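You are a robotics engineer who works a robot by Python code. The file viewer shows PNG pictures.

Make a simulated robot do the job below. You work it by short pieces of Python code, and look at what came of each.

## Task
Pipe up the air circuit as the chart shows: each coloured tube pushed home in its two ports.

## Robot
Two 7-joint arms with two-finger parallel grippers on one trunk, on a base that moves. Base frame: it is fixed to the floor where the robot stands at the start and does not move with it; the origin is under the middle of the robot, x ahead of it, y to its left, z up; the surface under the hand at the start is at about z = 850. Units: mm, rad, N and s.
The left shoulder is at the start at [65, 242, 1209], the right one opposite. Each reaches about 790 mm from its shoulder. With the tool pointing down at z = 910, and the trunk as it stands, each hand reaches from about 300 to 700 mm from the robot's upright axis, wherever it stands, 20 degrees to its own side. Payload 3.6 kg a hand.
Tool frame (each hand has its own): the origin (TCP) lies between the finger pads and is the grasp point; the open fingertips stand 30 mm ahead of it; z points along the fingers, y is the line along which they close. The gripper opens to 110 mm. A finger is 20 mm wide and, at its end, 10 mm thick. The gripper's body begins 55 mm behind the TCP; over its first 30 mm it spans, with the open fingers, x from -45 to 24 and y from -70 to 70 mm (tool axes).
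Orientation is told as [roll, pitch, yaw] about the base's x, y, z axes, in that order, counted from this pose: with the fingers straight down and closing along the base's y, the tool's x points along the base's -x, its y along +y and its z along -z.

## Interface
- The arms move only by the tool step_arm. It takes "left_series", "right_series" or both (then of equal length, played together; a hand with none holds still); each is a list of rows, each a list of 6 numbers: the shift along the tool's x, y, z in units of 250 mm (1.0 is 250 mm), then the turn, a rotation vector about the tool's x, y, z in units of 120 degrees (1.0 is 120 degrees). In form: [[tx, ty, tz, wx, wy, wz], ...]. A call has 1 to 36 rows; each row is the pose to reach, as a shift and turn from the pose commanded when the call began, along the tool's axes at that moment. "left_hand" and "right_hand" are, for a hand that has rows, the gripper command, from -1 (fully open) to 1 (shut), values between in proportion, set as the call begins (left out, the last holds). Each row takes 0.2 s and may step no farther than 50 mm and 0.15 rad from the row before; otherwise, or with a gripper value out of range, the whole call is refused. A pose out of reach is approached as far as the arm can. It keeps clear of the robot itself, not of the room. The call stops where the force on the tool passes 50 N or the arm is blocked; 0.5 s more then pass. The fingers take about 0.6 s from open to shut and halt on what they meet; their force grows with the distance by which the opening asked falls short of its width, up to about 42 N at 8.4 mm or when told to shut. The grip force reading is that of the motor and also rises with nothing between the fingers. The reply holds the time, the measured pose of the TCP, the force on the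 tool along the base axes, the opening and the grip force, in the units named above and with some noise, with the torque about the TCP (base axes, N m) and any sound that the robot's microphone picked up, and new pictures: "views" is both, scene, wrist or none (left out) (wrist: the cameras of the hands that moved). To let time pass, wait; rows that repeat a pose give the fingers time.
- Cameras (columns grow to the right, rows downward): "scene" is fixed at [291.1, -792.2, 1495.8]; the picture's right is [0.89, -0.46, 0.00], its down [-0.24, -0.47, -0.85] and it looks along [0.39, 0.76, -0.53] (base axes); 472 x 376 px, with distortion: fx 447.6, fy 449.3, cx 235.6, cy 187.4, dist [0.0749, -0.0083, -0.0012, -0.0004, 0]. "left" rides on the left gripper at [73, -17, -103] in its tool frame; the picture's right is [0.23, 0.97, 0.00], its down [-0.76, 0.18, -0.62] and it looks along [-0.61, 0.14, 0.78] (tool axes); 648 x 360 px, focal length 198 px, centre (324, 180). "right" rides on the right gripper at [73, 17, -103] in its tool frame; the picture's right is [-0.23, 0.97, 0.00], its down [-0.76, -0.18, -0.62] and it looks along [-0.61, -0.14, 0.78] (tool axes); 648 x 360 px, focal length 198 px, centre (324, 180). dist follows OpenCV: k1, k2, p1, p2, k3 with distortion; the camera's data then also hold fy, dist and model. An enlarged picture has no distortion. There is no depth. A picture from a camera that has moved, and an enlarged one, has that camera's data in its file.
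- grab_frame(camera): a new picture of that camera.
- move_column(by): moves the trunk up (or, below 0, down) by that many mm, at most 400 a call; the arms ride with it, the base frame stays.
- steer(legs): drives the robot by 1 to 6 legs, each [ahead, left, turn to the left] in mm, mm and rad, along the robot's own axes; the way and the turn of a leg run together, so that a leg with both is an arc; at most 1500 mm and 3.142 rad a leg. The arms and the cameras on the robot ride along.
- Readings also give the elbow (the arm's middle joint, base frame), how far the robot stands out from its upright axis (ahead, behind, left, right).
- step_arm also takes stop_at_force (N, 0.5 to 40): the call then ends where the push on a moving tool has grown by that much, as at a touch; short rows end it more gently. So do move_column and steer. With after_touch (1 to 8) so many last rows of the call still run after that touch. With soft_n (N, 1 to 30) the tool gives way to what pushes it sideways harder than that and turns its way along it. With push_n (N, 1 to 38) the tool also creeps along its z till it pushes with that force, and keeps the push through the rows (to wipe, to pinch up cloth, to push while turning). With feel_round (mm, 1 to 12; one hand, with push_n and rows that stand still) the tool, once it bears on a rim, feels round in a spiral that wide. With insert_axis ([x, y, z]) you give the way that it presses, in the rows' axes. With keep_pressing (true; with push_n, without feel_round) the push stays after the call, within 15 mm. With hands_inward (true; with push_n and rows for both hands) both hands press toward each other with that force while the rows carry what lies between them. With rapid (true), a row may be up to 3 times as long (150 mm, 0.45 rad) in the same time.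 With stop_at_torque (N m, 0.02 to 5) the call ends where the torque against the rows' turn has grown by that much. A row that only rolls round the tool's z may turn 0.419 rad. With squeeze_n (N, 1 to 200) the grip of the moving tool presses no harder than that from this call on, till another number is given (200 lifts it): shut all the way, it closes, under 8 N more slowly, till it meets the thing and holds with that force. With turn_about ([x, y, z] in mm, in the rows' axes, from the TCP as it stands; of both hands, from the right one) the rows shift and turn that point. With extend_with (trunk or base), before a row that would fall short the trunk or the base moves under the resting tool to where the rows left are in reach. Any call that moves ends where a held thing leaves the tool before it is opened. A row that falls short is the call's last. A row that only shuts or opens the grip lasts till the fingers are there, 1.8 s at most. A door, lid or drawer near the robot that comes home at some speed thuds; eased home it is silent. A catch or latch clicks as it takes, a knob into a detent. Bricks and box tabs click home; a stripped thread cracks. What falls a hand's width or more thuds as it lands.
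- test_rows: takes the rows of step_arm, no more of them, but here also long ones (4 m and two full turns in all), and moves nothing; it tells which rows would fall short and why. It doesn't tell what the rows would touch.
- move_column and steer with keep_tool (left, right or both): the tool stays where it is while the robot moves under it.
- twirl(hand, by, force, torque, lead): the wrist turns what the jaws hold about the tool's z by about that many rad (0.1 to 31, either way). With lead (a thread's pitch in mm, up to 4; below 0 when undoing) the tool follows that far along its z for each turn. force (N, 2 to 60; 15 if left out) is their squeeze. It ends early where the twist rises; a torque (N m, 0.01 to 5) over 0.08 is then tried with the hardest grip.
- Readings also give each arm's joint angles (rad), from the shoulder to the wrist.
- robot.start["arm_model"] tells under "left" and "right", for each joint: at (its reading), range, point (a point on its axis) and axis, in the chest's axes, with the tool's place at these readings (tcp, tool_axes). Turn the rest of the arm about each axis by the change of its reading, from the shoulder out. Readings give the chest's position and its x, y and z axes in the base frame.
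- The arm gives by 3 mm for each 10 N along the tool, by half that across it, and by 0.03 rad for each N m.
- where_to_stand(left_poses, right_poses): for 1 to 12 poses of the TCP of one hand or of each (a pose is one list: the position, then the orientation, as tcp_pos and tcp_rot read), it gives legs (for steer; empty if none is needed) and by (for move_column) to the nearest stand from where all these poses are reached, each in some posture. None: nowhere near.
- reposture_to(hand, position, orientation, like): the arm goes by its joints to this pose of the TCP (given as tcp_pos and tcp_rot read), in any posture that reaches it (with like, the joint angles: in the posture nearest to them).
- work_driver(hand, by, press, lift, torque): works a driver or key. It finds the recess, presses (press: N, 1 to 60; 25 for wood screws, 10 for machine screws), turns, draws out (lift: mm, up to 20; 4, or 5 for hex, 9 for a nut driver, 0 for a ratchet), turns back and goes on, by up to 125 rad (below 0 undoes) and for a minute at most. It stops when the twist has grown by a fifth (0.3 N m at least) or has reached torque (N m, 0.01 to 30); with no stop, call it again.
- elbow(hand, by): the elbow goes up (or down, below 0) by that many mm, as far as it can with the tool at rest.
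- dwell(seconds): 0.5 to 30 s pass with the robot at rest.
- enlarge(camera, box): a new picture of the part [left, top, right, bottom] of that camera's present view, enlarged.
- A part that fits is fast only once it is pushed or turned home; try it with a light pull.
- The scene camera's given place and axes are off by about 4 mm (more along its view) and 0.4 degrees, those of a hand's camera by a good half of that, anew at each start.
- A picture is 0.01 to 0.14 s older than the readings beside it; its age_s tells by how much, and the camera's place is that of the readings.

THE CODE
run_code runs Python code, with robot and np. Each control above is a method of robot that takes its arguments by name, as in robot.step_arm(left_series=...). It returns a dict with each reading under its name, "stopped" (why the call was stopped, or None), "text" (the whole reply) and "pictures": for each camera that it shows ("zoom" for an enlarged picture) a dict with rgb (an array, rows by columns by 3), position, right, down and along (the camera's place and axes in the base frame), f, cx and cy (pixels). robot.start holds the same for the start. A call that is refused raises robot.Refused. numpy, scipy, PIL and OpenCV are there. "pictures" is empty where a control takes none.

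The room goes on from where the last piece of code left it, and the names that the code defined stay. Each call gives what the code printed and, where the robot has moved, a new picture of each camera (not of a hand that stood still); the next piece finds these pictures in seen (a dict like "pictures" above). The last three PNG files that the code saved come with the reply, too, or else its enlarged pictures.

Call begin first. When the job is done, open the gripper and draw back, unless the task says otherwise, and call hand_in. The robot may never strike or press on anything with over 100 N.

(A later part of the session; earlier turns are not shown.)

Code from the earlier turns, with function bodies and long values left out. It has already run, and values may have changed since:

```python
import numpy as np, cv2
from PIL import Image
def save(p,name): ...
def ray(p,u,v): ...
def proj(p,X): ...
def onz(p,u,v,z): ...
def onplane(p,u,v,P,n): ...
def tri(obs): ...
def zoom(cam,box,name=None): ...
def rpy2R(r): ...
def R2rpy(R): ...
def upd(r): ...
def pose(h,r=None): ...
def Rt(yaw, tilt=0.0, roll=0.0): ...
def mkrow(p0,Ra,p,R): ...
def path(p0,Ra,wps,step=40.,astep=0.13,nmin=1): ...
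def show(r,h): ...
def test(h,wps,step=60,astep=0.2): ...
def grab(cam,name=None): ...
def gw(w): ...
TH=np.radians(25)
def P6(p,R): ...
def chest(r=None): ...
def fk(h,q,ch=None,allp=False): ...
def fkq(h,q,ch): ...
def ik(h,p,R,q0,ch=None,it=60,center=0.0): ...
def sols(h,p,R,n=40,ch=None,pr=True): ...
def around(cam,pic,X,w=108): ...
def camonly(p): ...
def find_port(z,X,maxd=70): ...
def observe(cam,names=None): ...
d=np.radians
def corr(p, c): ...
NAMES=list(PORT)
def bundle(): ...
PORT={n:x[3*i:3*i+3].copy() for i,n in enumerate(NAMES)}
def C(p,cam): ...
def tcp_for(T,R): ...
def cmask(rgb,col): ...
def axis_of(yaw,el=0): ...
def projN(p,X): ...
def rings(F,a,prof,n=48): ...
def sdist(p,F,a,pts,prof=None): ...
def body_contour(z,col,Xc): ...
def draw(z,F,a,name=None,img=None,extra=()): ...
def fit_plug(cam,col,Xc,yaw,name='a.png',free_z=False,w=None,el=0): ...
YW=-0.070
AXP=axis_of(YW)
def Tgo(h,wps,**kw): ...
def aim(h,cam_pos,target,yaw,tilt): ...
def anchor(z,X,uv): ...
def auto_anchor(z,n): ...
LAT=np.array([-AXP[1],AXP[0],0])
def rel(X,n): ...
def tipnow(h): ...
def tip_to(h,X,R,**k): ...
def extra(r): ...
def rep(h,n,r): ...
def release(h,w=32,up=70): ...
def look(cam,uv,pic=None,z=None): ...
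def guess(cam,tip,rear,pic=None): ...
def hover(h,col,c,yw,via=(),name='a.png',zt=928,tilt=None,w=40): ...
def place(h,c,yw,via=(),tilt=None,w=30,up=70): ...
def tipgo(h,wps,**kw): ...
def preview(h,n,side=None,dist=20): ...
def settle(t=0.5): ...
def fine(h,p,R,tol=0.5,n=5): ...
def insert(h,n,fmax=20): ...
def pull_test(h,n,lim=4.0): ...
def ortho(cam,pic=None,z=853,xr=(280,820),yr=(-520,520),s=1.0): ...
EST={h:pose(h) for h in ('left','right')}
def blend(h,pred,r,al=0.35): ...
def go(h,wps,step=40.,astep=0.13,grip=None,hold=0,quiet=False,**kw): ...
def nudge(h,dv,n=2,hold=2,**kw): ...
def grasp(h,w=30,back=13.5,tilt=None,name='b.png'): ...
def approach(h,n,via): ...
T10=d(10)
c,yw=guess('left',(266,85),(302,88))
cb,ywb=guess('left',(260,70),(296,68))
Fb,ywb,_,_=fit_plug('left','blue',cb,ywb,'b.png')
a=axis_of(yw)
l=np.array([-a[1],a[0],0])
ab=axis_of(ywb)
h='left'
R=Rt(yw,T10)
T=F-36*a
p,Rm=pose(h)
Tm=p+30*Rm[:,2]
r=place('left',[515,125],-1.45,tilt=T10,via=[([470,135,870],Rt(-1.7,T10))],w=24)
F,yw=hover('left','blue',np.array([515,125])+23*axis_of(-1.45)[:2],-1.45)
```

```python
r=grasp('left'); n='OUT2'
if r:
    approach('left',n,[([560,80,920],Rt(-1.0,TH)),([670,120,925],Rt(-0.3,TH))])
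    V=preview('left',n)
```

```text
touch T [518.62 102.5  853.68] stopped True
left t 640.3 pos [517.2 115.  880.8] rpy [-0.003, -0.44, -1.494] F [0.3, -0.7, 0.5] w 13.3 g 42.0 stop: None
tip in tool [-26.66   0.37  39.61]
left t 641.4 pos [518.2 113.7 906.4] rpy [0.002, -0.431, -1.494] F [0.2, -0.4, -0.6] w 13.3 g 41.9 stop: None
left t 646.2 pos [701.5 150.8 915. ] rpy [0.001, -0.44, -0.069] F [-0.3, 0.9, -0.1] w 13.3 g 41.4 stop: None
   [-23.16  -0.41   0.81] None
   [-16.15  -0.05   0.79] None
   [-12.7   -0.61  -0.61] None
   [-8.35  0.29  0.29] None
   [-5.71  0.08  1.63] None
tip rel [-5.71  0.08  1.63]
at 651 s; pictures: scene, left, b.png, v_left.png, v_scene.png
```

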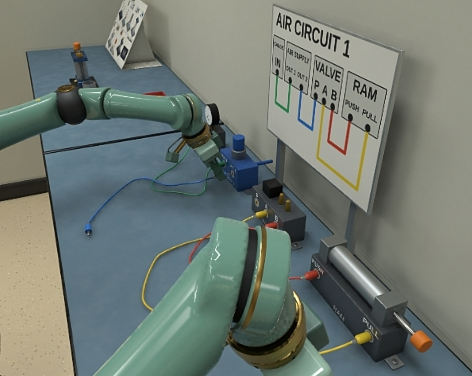

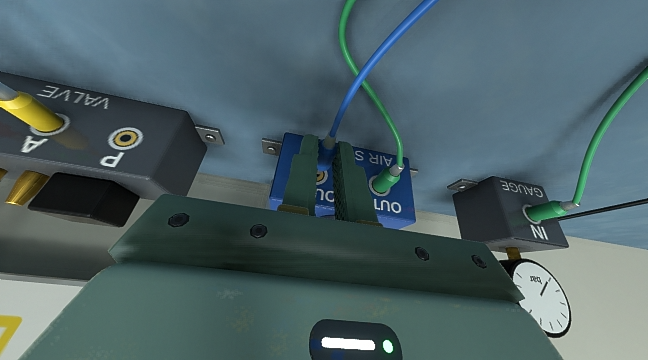

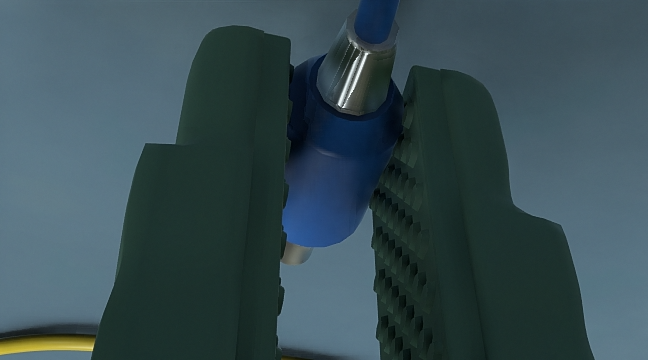

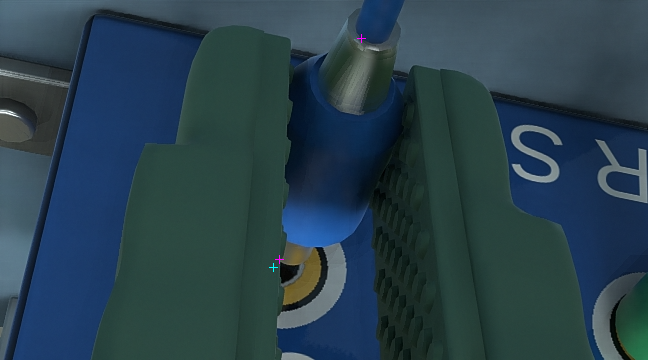

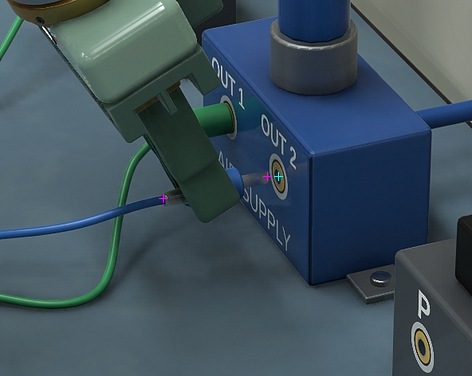

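```python
ok=insert('left',n)
zoom('left',[270,130,378,190],'a.png')
if ok:
    pull_test('left',n); release('left')
    r=go('left',[([440,130,1020],Rt(-0.5,d(0)))],hold=5,grip=-1)
    ps=C(grab('scene'),'scene'); zoom('scene',around('scene',ps,PORT[n]-20*AXP,79),'b.png')
    Image.fromarray(ortho('left')).save('c.png')
```

```text
tip [-2.8  -0.22 -1.01] F [-0.61  0.06  0.  ] rot [0.001, -0.437, -0.07] w 13.3 []
tip [-1.96  0.54 -0.01] F [-0.55  0.66 -0.5 ] rot [0.001, -0.437, -0.07] w 13.3 []
tip [0.97 0.25 0.29] F [-0.37 -0.43 -0.3 ] rot [0.001, -0.437, -0.07] w 13.3 []
tip [1.55 0.27 0.05] F [-1.2  -1.49  0.8 ] rot [0.003, -0.436, -0.07] w 13.3 []
tip [ 4.05 -0.36 -0.79] F [-2.38 -1.77  1.9 ] rot [-0.004, -0.435, -0.073] w 13.3 []
tip [ 4.2  -0.45  0.83] F [-4.53 -2.52  0.5 ] rot [-0.004, -0.433, -0.073] w 13.3 []
tip [ 6.93 -0.76 -0.97] F [-2.47 -1.88  1.5 ] rot [-0.004, -0.433, -0.073] w 13.3 []
tip [ 7.95 -0.54 -0.79] F [-5.69 -1.8  -1.4 ] rot [-0.005, -0.43, -0.071] w 13.3 []
tip [ 8.81 -1.3  -0.99] F [-9.09 -0.44  0.4 ] rot [-0.003, -0.43, -0.071] w 13.3 []
tip [ 8.95 -0.9   0.  ] F [-10.76   0.45   1.3 ] rot [-0.001, -0.425, -0.071] w 13.3 []
tip [13.22 -0.63 -0.07] F [-10.1   -0.31  -0.5 ] rot [-0.001, -0.428, -0.074] w 13.3 []
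tip [13.83 -0.74 -0.18] F [-9.13  0.16  1.  ] rot [-0.002, -0.428, -0.072] w 13.3 ['heard: snap']
tip [13.95 -0.86 -0.26] F [-14.76   1.77   0.5 ] rot [-0.001, -0.421, -0.074] w 13.3 []
tip [13.97 -0.73 -0.28] F [-18.53   1.21   0.3 ] rot [0.0, -0.418, -0.072] w 13.3 []
tip [13.81 -0.71  0.48] F [-25.88   0.29   0.1 ] rot [-0.001, -0.412, -0.073] w 13.3 []
snap heard: True
pull test: depth before 13.8
tip [14.44 -1.45  1.89] F [5.25 0.87 1.8 ] rot [-0.001, -0.442, -0.071] w 13.3 []
left t 675.0 pos [741.5 146.8 913.2] rpy [-0.002, -0.438, -0.071] F [0.8, -0.6, 0.2] w 32.2 g 0.0 stop: None
left t 678.2 pos [713.9 148.  975.9] rpy [-0.002, -0.438, -0.071] F [0.2, -0.4, -0.1] w 32.2 g 0.1 stop: None
left t 680.7 pos [ 442.4  129.3 1020.1] rpy [-0.001, 0.002, -0.496] F [-0.9, 0.5, 0.2] w 109.9 g 0.1 stop: None
at 681 s; pictures: scene, left, a.png, b.png, c.png
```

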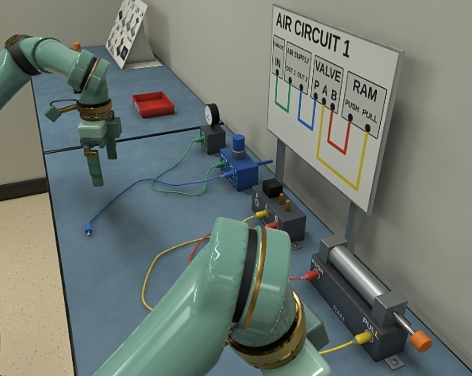

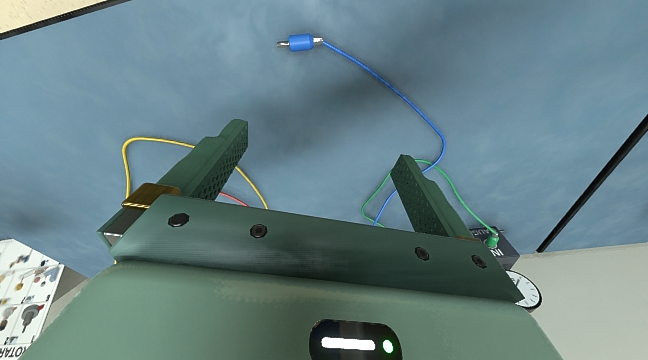

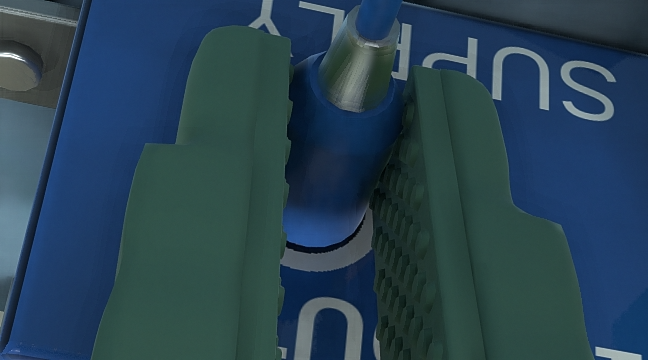

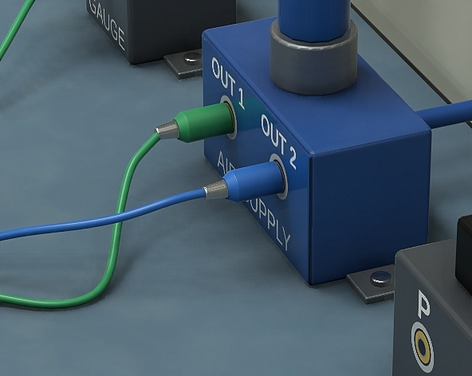

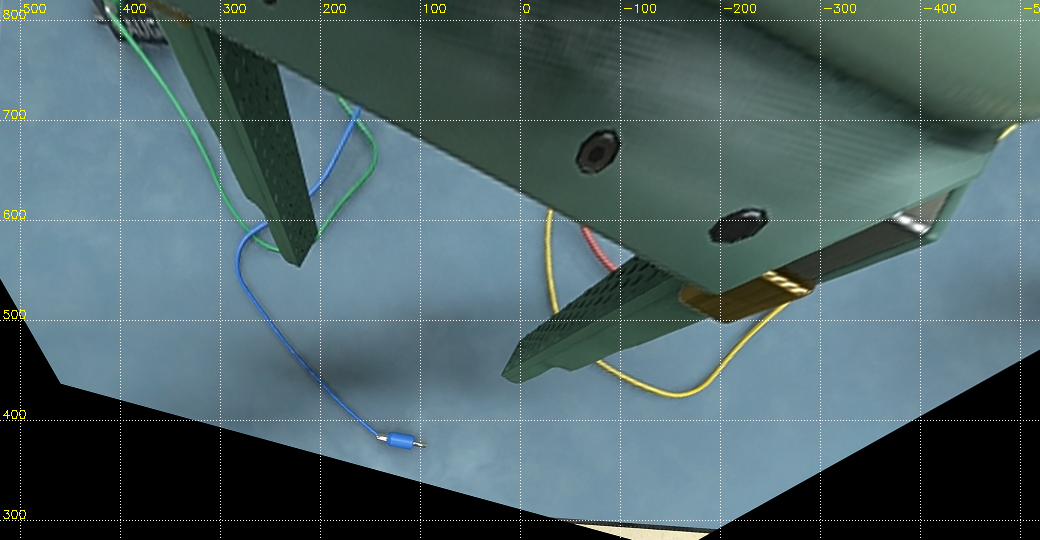

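```python
c,yw=guess('left',(277,44),(323,41))
F,yw=hover('left','blue',c,yw,via=[([420,130,970],Rt(-1.1,d(15)))])
R=Rt(yw,TH); T=F-13.5*axis_of(yw); T[2]=853
t=test('left',[(tcp_for(T,R),R)],step=10)
```

```text
guess [379.81 119.74 856.5 ] yaw -1.78 len 50
left t 684.0 pos [384.5 133.5 954.5] rpy [0.004, -0.438, -1.785] F [0.5, 0.4, 0.2] w 39.8 g 0.0 stop: None
[1.792, 0.949, -1.164, 2.346, 2.464, -1.724, 0.171] []
blue front [380.12 108.56 856.5 ] yaw -1.758 rms 0.21
8 every row is in reach
at 684 s; pictures: scene, left, a.png
```

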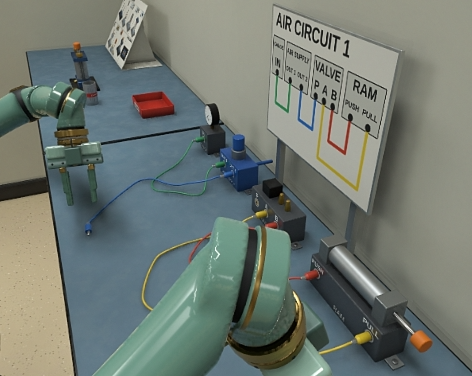

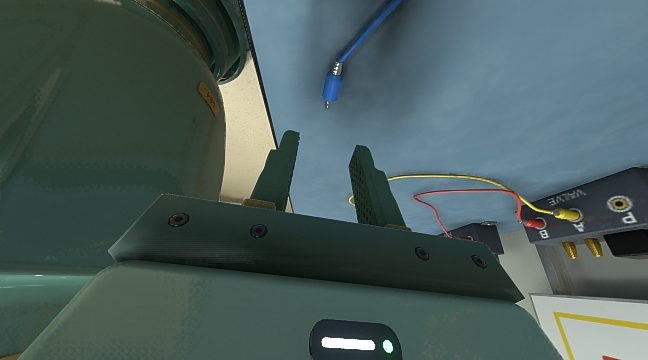

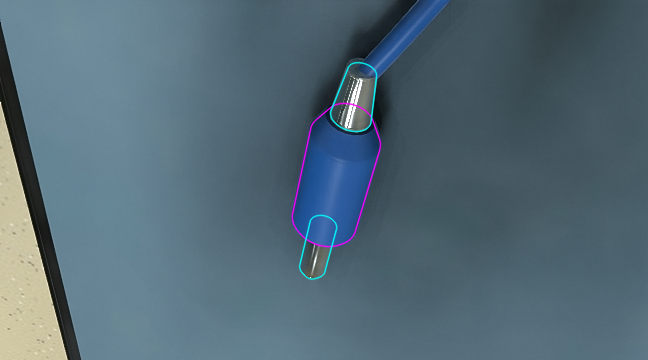

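```python
r=grasp('left'); n='P'
if r:
    approach('left',n,[([440,70,920],Rt(-1.3,TH)),([570,30,930],Rt(-0.6,TH)),([690,15,920],Rt(-0.15,TH))])
    V=preview('left',n)
```

```text
touch T [383.34 121.33 854.32] stopped True
left t 691.5 pos [385.8 134.1 881.5] rpy [-0.002, -0.437, -1.757] F [-0.4, 0.0, 0.1] w 13.5 g 42.0 stop: None
tip in tool [-26.04  -0.46  39.94]
left t 692.8 pos [384.4 135.4 906.7] rpy [-0.002, -0.437, -1.758] F [0.3, -0.2, -0.3] w 13.5 g 42.0 stop: None
left t 698.4 pos [690.    0.4 914. ] rpy [-0.002, -0.44, -0.075] F [-0.2, 1.0, 0.5] w 13.5 g 42.0 stop: None
   [-22.27   0.47   0.31] None
   [-16.14   0.22   0.11] None
   [-12.29  -0.66   0.17] None
   [-8.46 -0.99 -0.03] None
   [-4.96 -0.94  0.17] None
tip rel [-4.96 -0.94  0.17]
at 702 s; pictures: scene, left, b.png, v_left.png, v_scene.png
```

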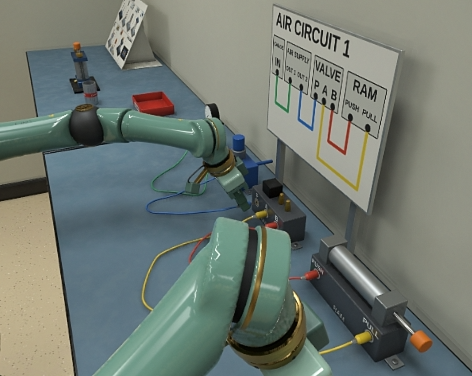

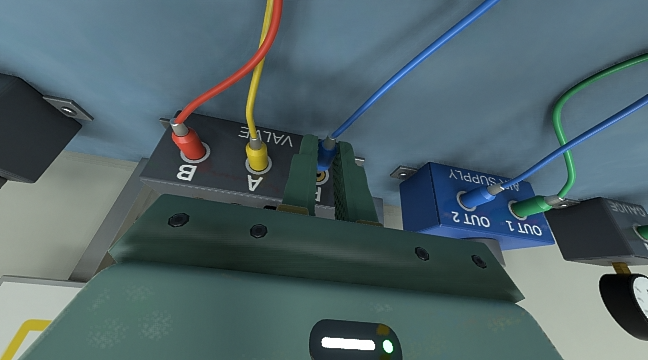

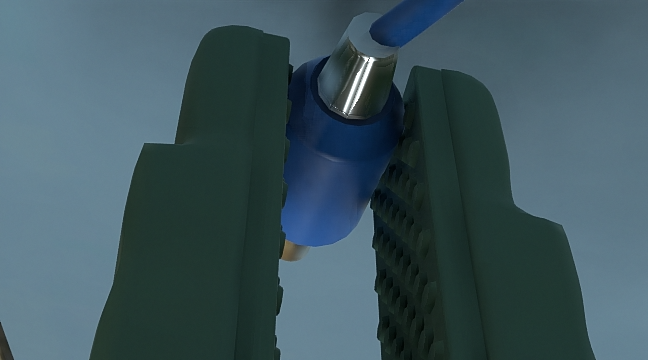

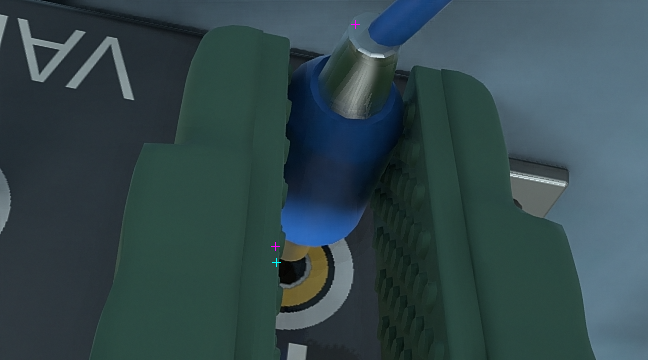

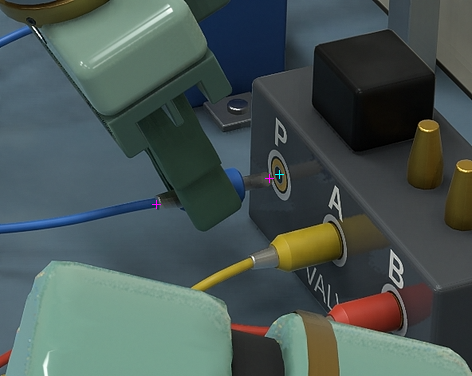

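```python
r=nudge('left',1.1*LAT+[0,0,1.1],n=1)
ok=insert('left',n)
zoom('left',[270,130,378,190],'a.png')
if ok:
    pull_test('left',n); release('left')
    r=go('left',[([570,120,1040],Rt(YW,d(32)))],hold=5,grip=-1)
    ps=C(grab('scene'),'scene'); zoom('scene',around('scene',ps,PORT[n]-20*AXP,79),'b.png')
```

```text
tip [-3.15  0.39  0.37] F [0.29 0.22 0.3 ] rot [0.004, -0.436, -0.074] w 13.5 []
tip [-0.86  0.75  0.37] F [ 0.59  0.14 -0.4 ] rot [0.004, -0.436, -0.074] w 13.5 []
tip [0.67 0.27 2.17] F [ 0.18  0.31 -1.3 ] rot [0.002, -0.436, -0.074] w 13.5 []
tip [ 2.35 -0.55  0.15] F [-0.3  -2.83 -2.3 ] rot [0.003, -0.433, -0.076] w 13.5 []
tip [ 3.58 -0.58  0.39] F [-2.82 -1.2  -1.7 ] rot [0.003, -0.434, -0.074] w 13.5 []
tip [ 4.86 -1.05  1.31] F [-4.21 -1.5  -1.6 ] rot [0.003, -0.432, -0.078] w 13.5 []
tip [ 7.52 -0.57  0.53] F [-4.65 -0.83  0.5 ] rot [0.004, -0.435, -0.074] w 13.5 []
tip [ 8.81 -1.   -0.11] F [-5.57 -0.59 -0.5 ] rot [-0.001, -0.434, -0.077] w 13.5 []
tip [ 8.74 -0.67  1.14] F [-9.28 -0.65 -1.1 ] rot [0.003, -0.428, -0.078] w 13.5 []
tip [ 9.59 -0.94  0.52] F [-11.97   0.56   0.  ] rot [0.003, -0.425, -0.074] w 13.5 []
tip [11.91 -1.21  0.38] F [-10.26  -0.92  -1.2 ] rot [0.001, -0.429, -0.075] w 13.5 []
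tip [13.94 -0.09  1.38] F [-10.71   1.25  -0.1 ] rot [0.003, -0.429, -0.075] w 13.5 ['heard: snap']
tip [13.95  0.02  1.42] F [-17.6    2.17  -1.7 ] rot [0.007, -0.425, -0.074] w 13.4 []
tip [13.95 -0.23  1.36] F [-21.82   2.38  -1.2 ] rot [0.006, -0.421, -0.077] w 13.4 []
snap heard: True
pull test: depth before 13.9
tip [13.37 -0.08  0.28] F [ 5.64 -3.21  1.4 ] rot [0.003, -0.446, -0.078] w 13.4 []
left t 726.7 pos [731.6  -1.3 914.1] rpy [0.0, -0.436, -0.076] F [0.4, -0.1, 0.1] w 32.6 g 0.0 stop: None
left t 730.0 pos [702.1   2.5 977.9] rpy [0.0, -0.437, -0.076] F [-0.7, 0.0, 0.2] w 32.6 g 0.1 stop: None
left t 732.0 pos [ 569.9  120.5 1038.7] rpy [-0.003, -0.559, -0.061] F [0.1, 0.4, -0.1] w 109.0 g 0.1 stop: None
at 732 s; pictures: scene, left, a.png, b.png
```

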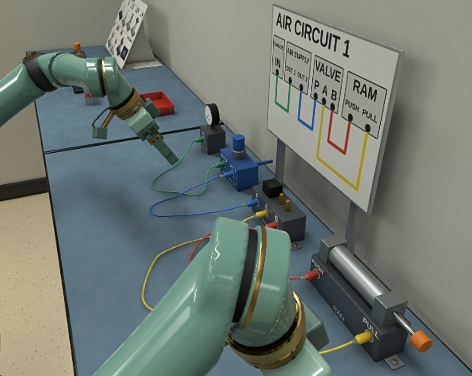

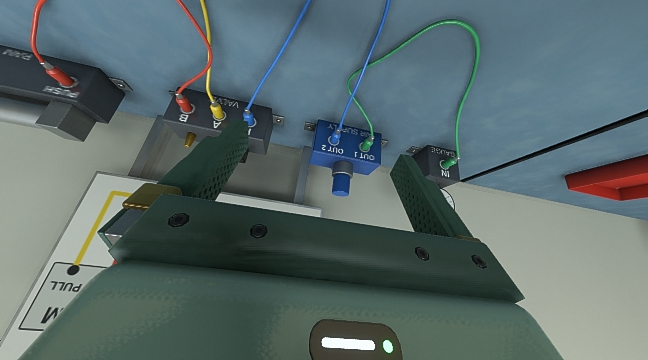

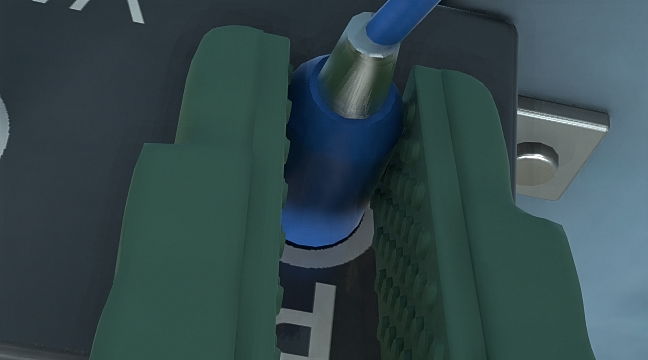

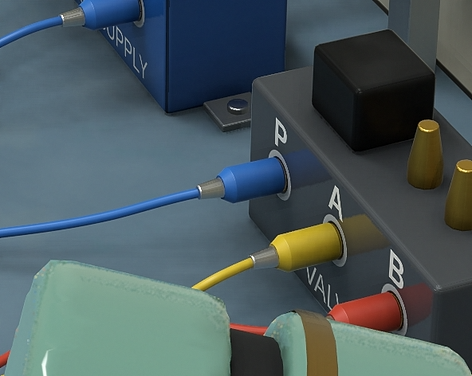

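```python
r=go('left',[([500,300,1080],Rt(0,d(15)))],hold=2)
r=go('right',[([480,-300,1090],Rt(0,d(20)))],hold=2)
r=upd(robot.move_column(by=160)); print(r['stopped'],r['left_tcp_pos'],r['right_tcp_pos'],r['left_width'],r['right_width'],extra(r))
r=settle(3.0); EST={h:pose(h) for h in ('left','right')}
ps=C(grab('scene'),'scene')
tiles=[]
for n in NAMES:
    z=zoom('scene',around('scene',ps,PORT[n]-12*AXP,79)); u,v=proj(C(z,'scene'),PORT[n]-12*AXP)
    u=int(np.clip(u,100,372)); v=int(np.clip(v,80,296)); tiles.append(cv2.resize(np.ascontiguousarray(z['rgb'][v-80:v+80,u-100:u+100]),(300,240),interpolation=cv2.INTER_CUBIC))
Image.fromarray(np.vstack([np.hstack(tiles[:4]),np.hstack(tiles[4:])])).save('a.png')
zoom('scene',[260,20,400,200],'b.png');
```

```text
left t 733.7 pos [ 500.8  299.3 1079.4] rpy [0.003, -0.265, -0.001] F [0.6, 0.5, 0.4] w 109.0 g 0.1 stop: None
right t 735.9 pos [ 481.9 -298.9 1092.1] rpy [-0.002, -0.353, 0.003] F [-0.3, 0.0, -0.5] w 110.0 g 0.0 stop: None
None [500.4, 299.5, 1238.6] [481.9, -301.9, 1249.4] 109.0 110.0 []
at 741 s; pictures: scene, right, left, a.png, b.png
```

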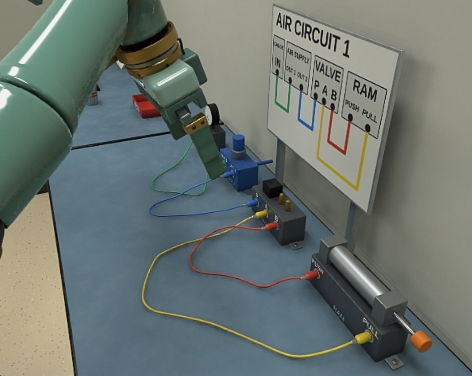

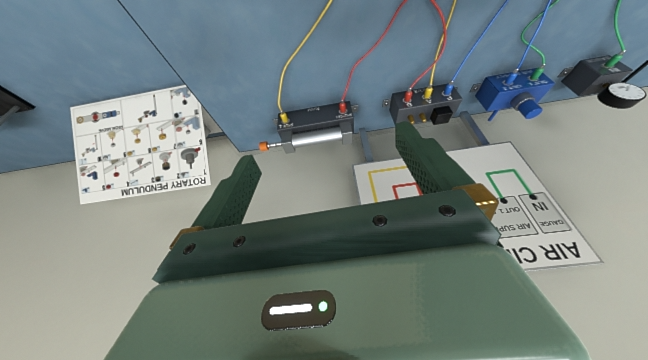

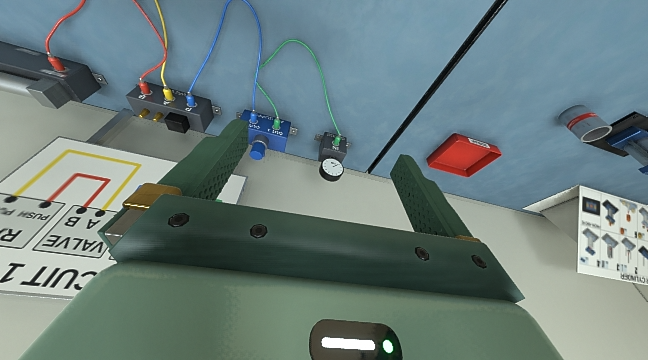

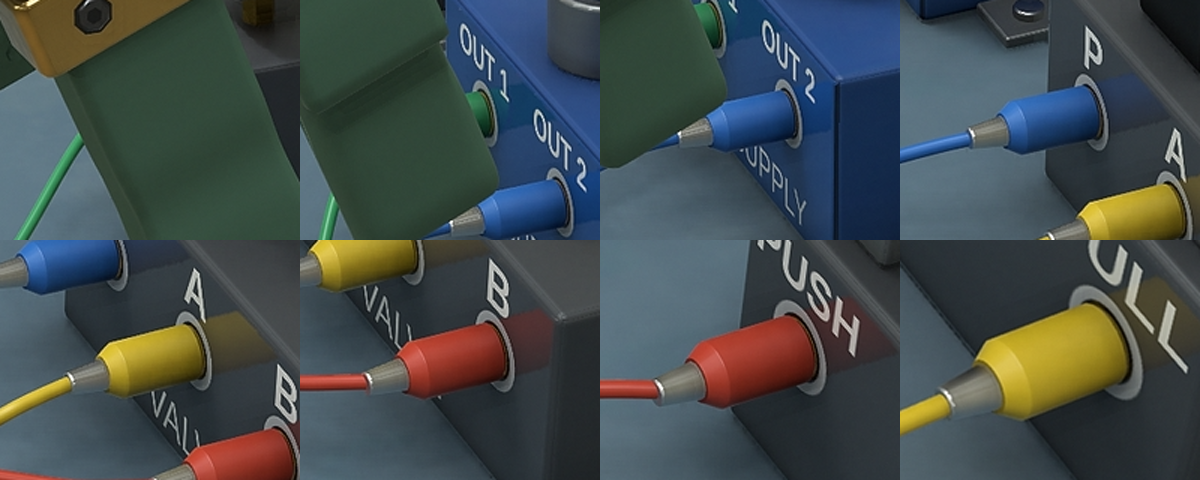

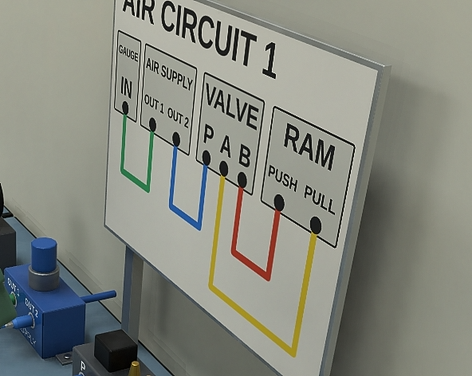

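```python
r=go('right',[([400,-200,1230],Rt(0,d(15)))],hold=3)
zoom('scene',[180,120,259,183],'a.png');
```

```text
right t 743.0 pos [ 399.2 -199.5 1230. ] rpy [-0.001, -0.262, 0.0] F [0.1, 0.9, -0.6] w 110.0 g 0.1 stop: None
at 743 s; pictures: scene, right, a.png
```

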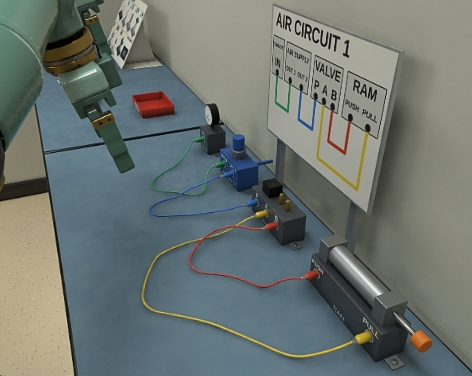

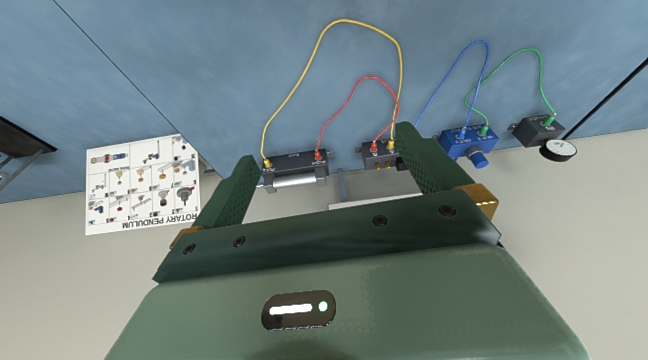

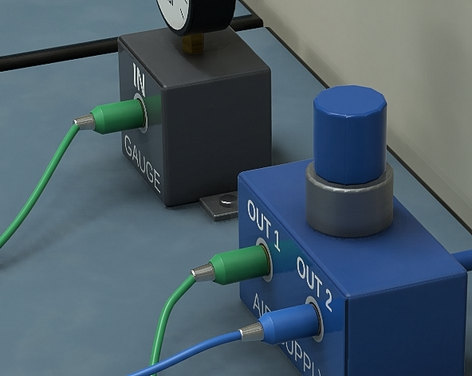

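Request:
hand_in()

```text
Handed in.
```

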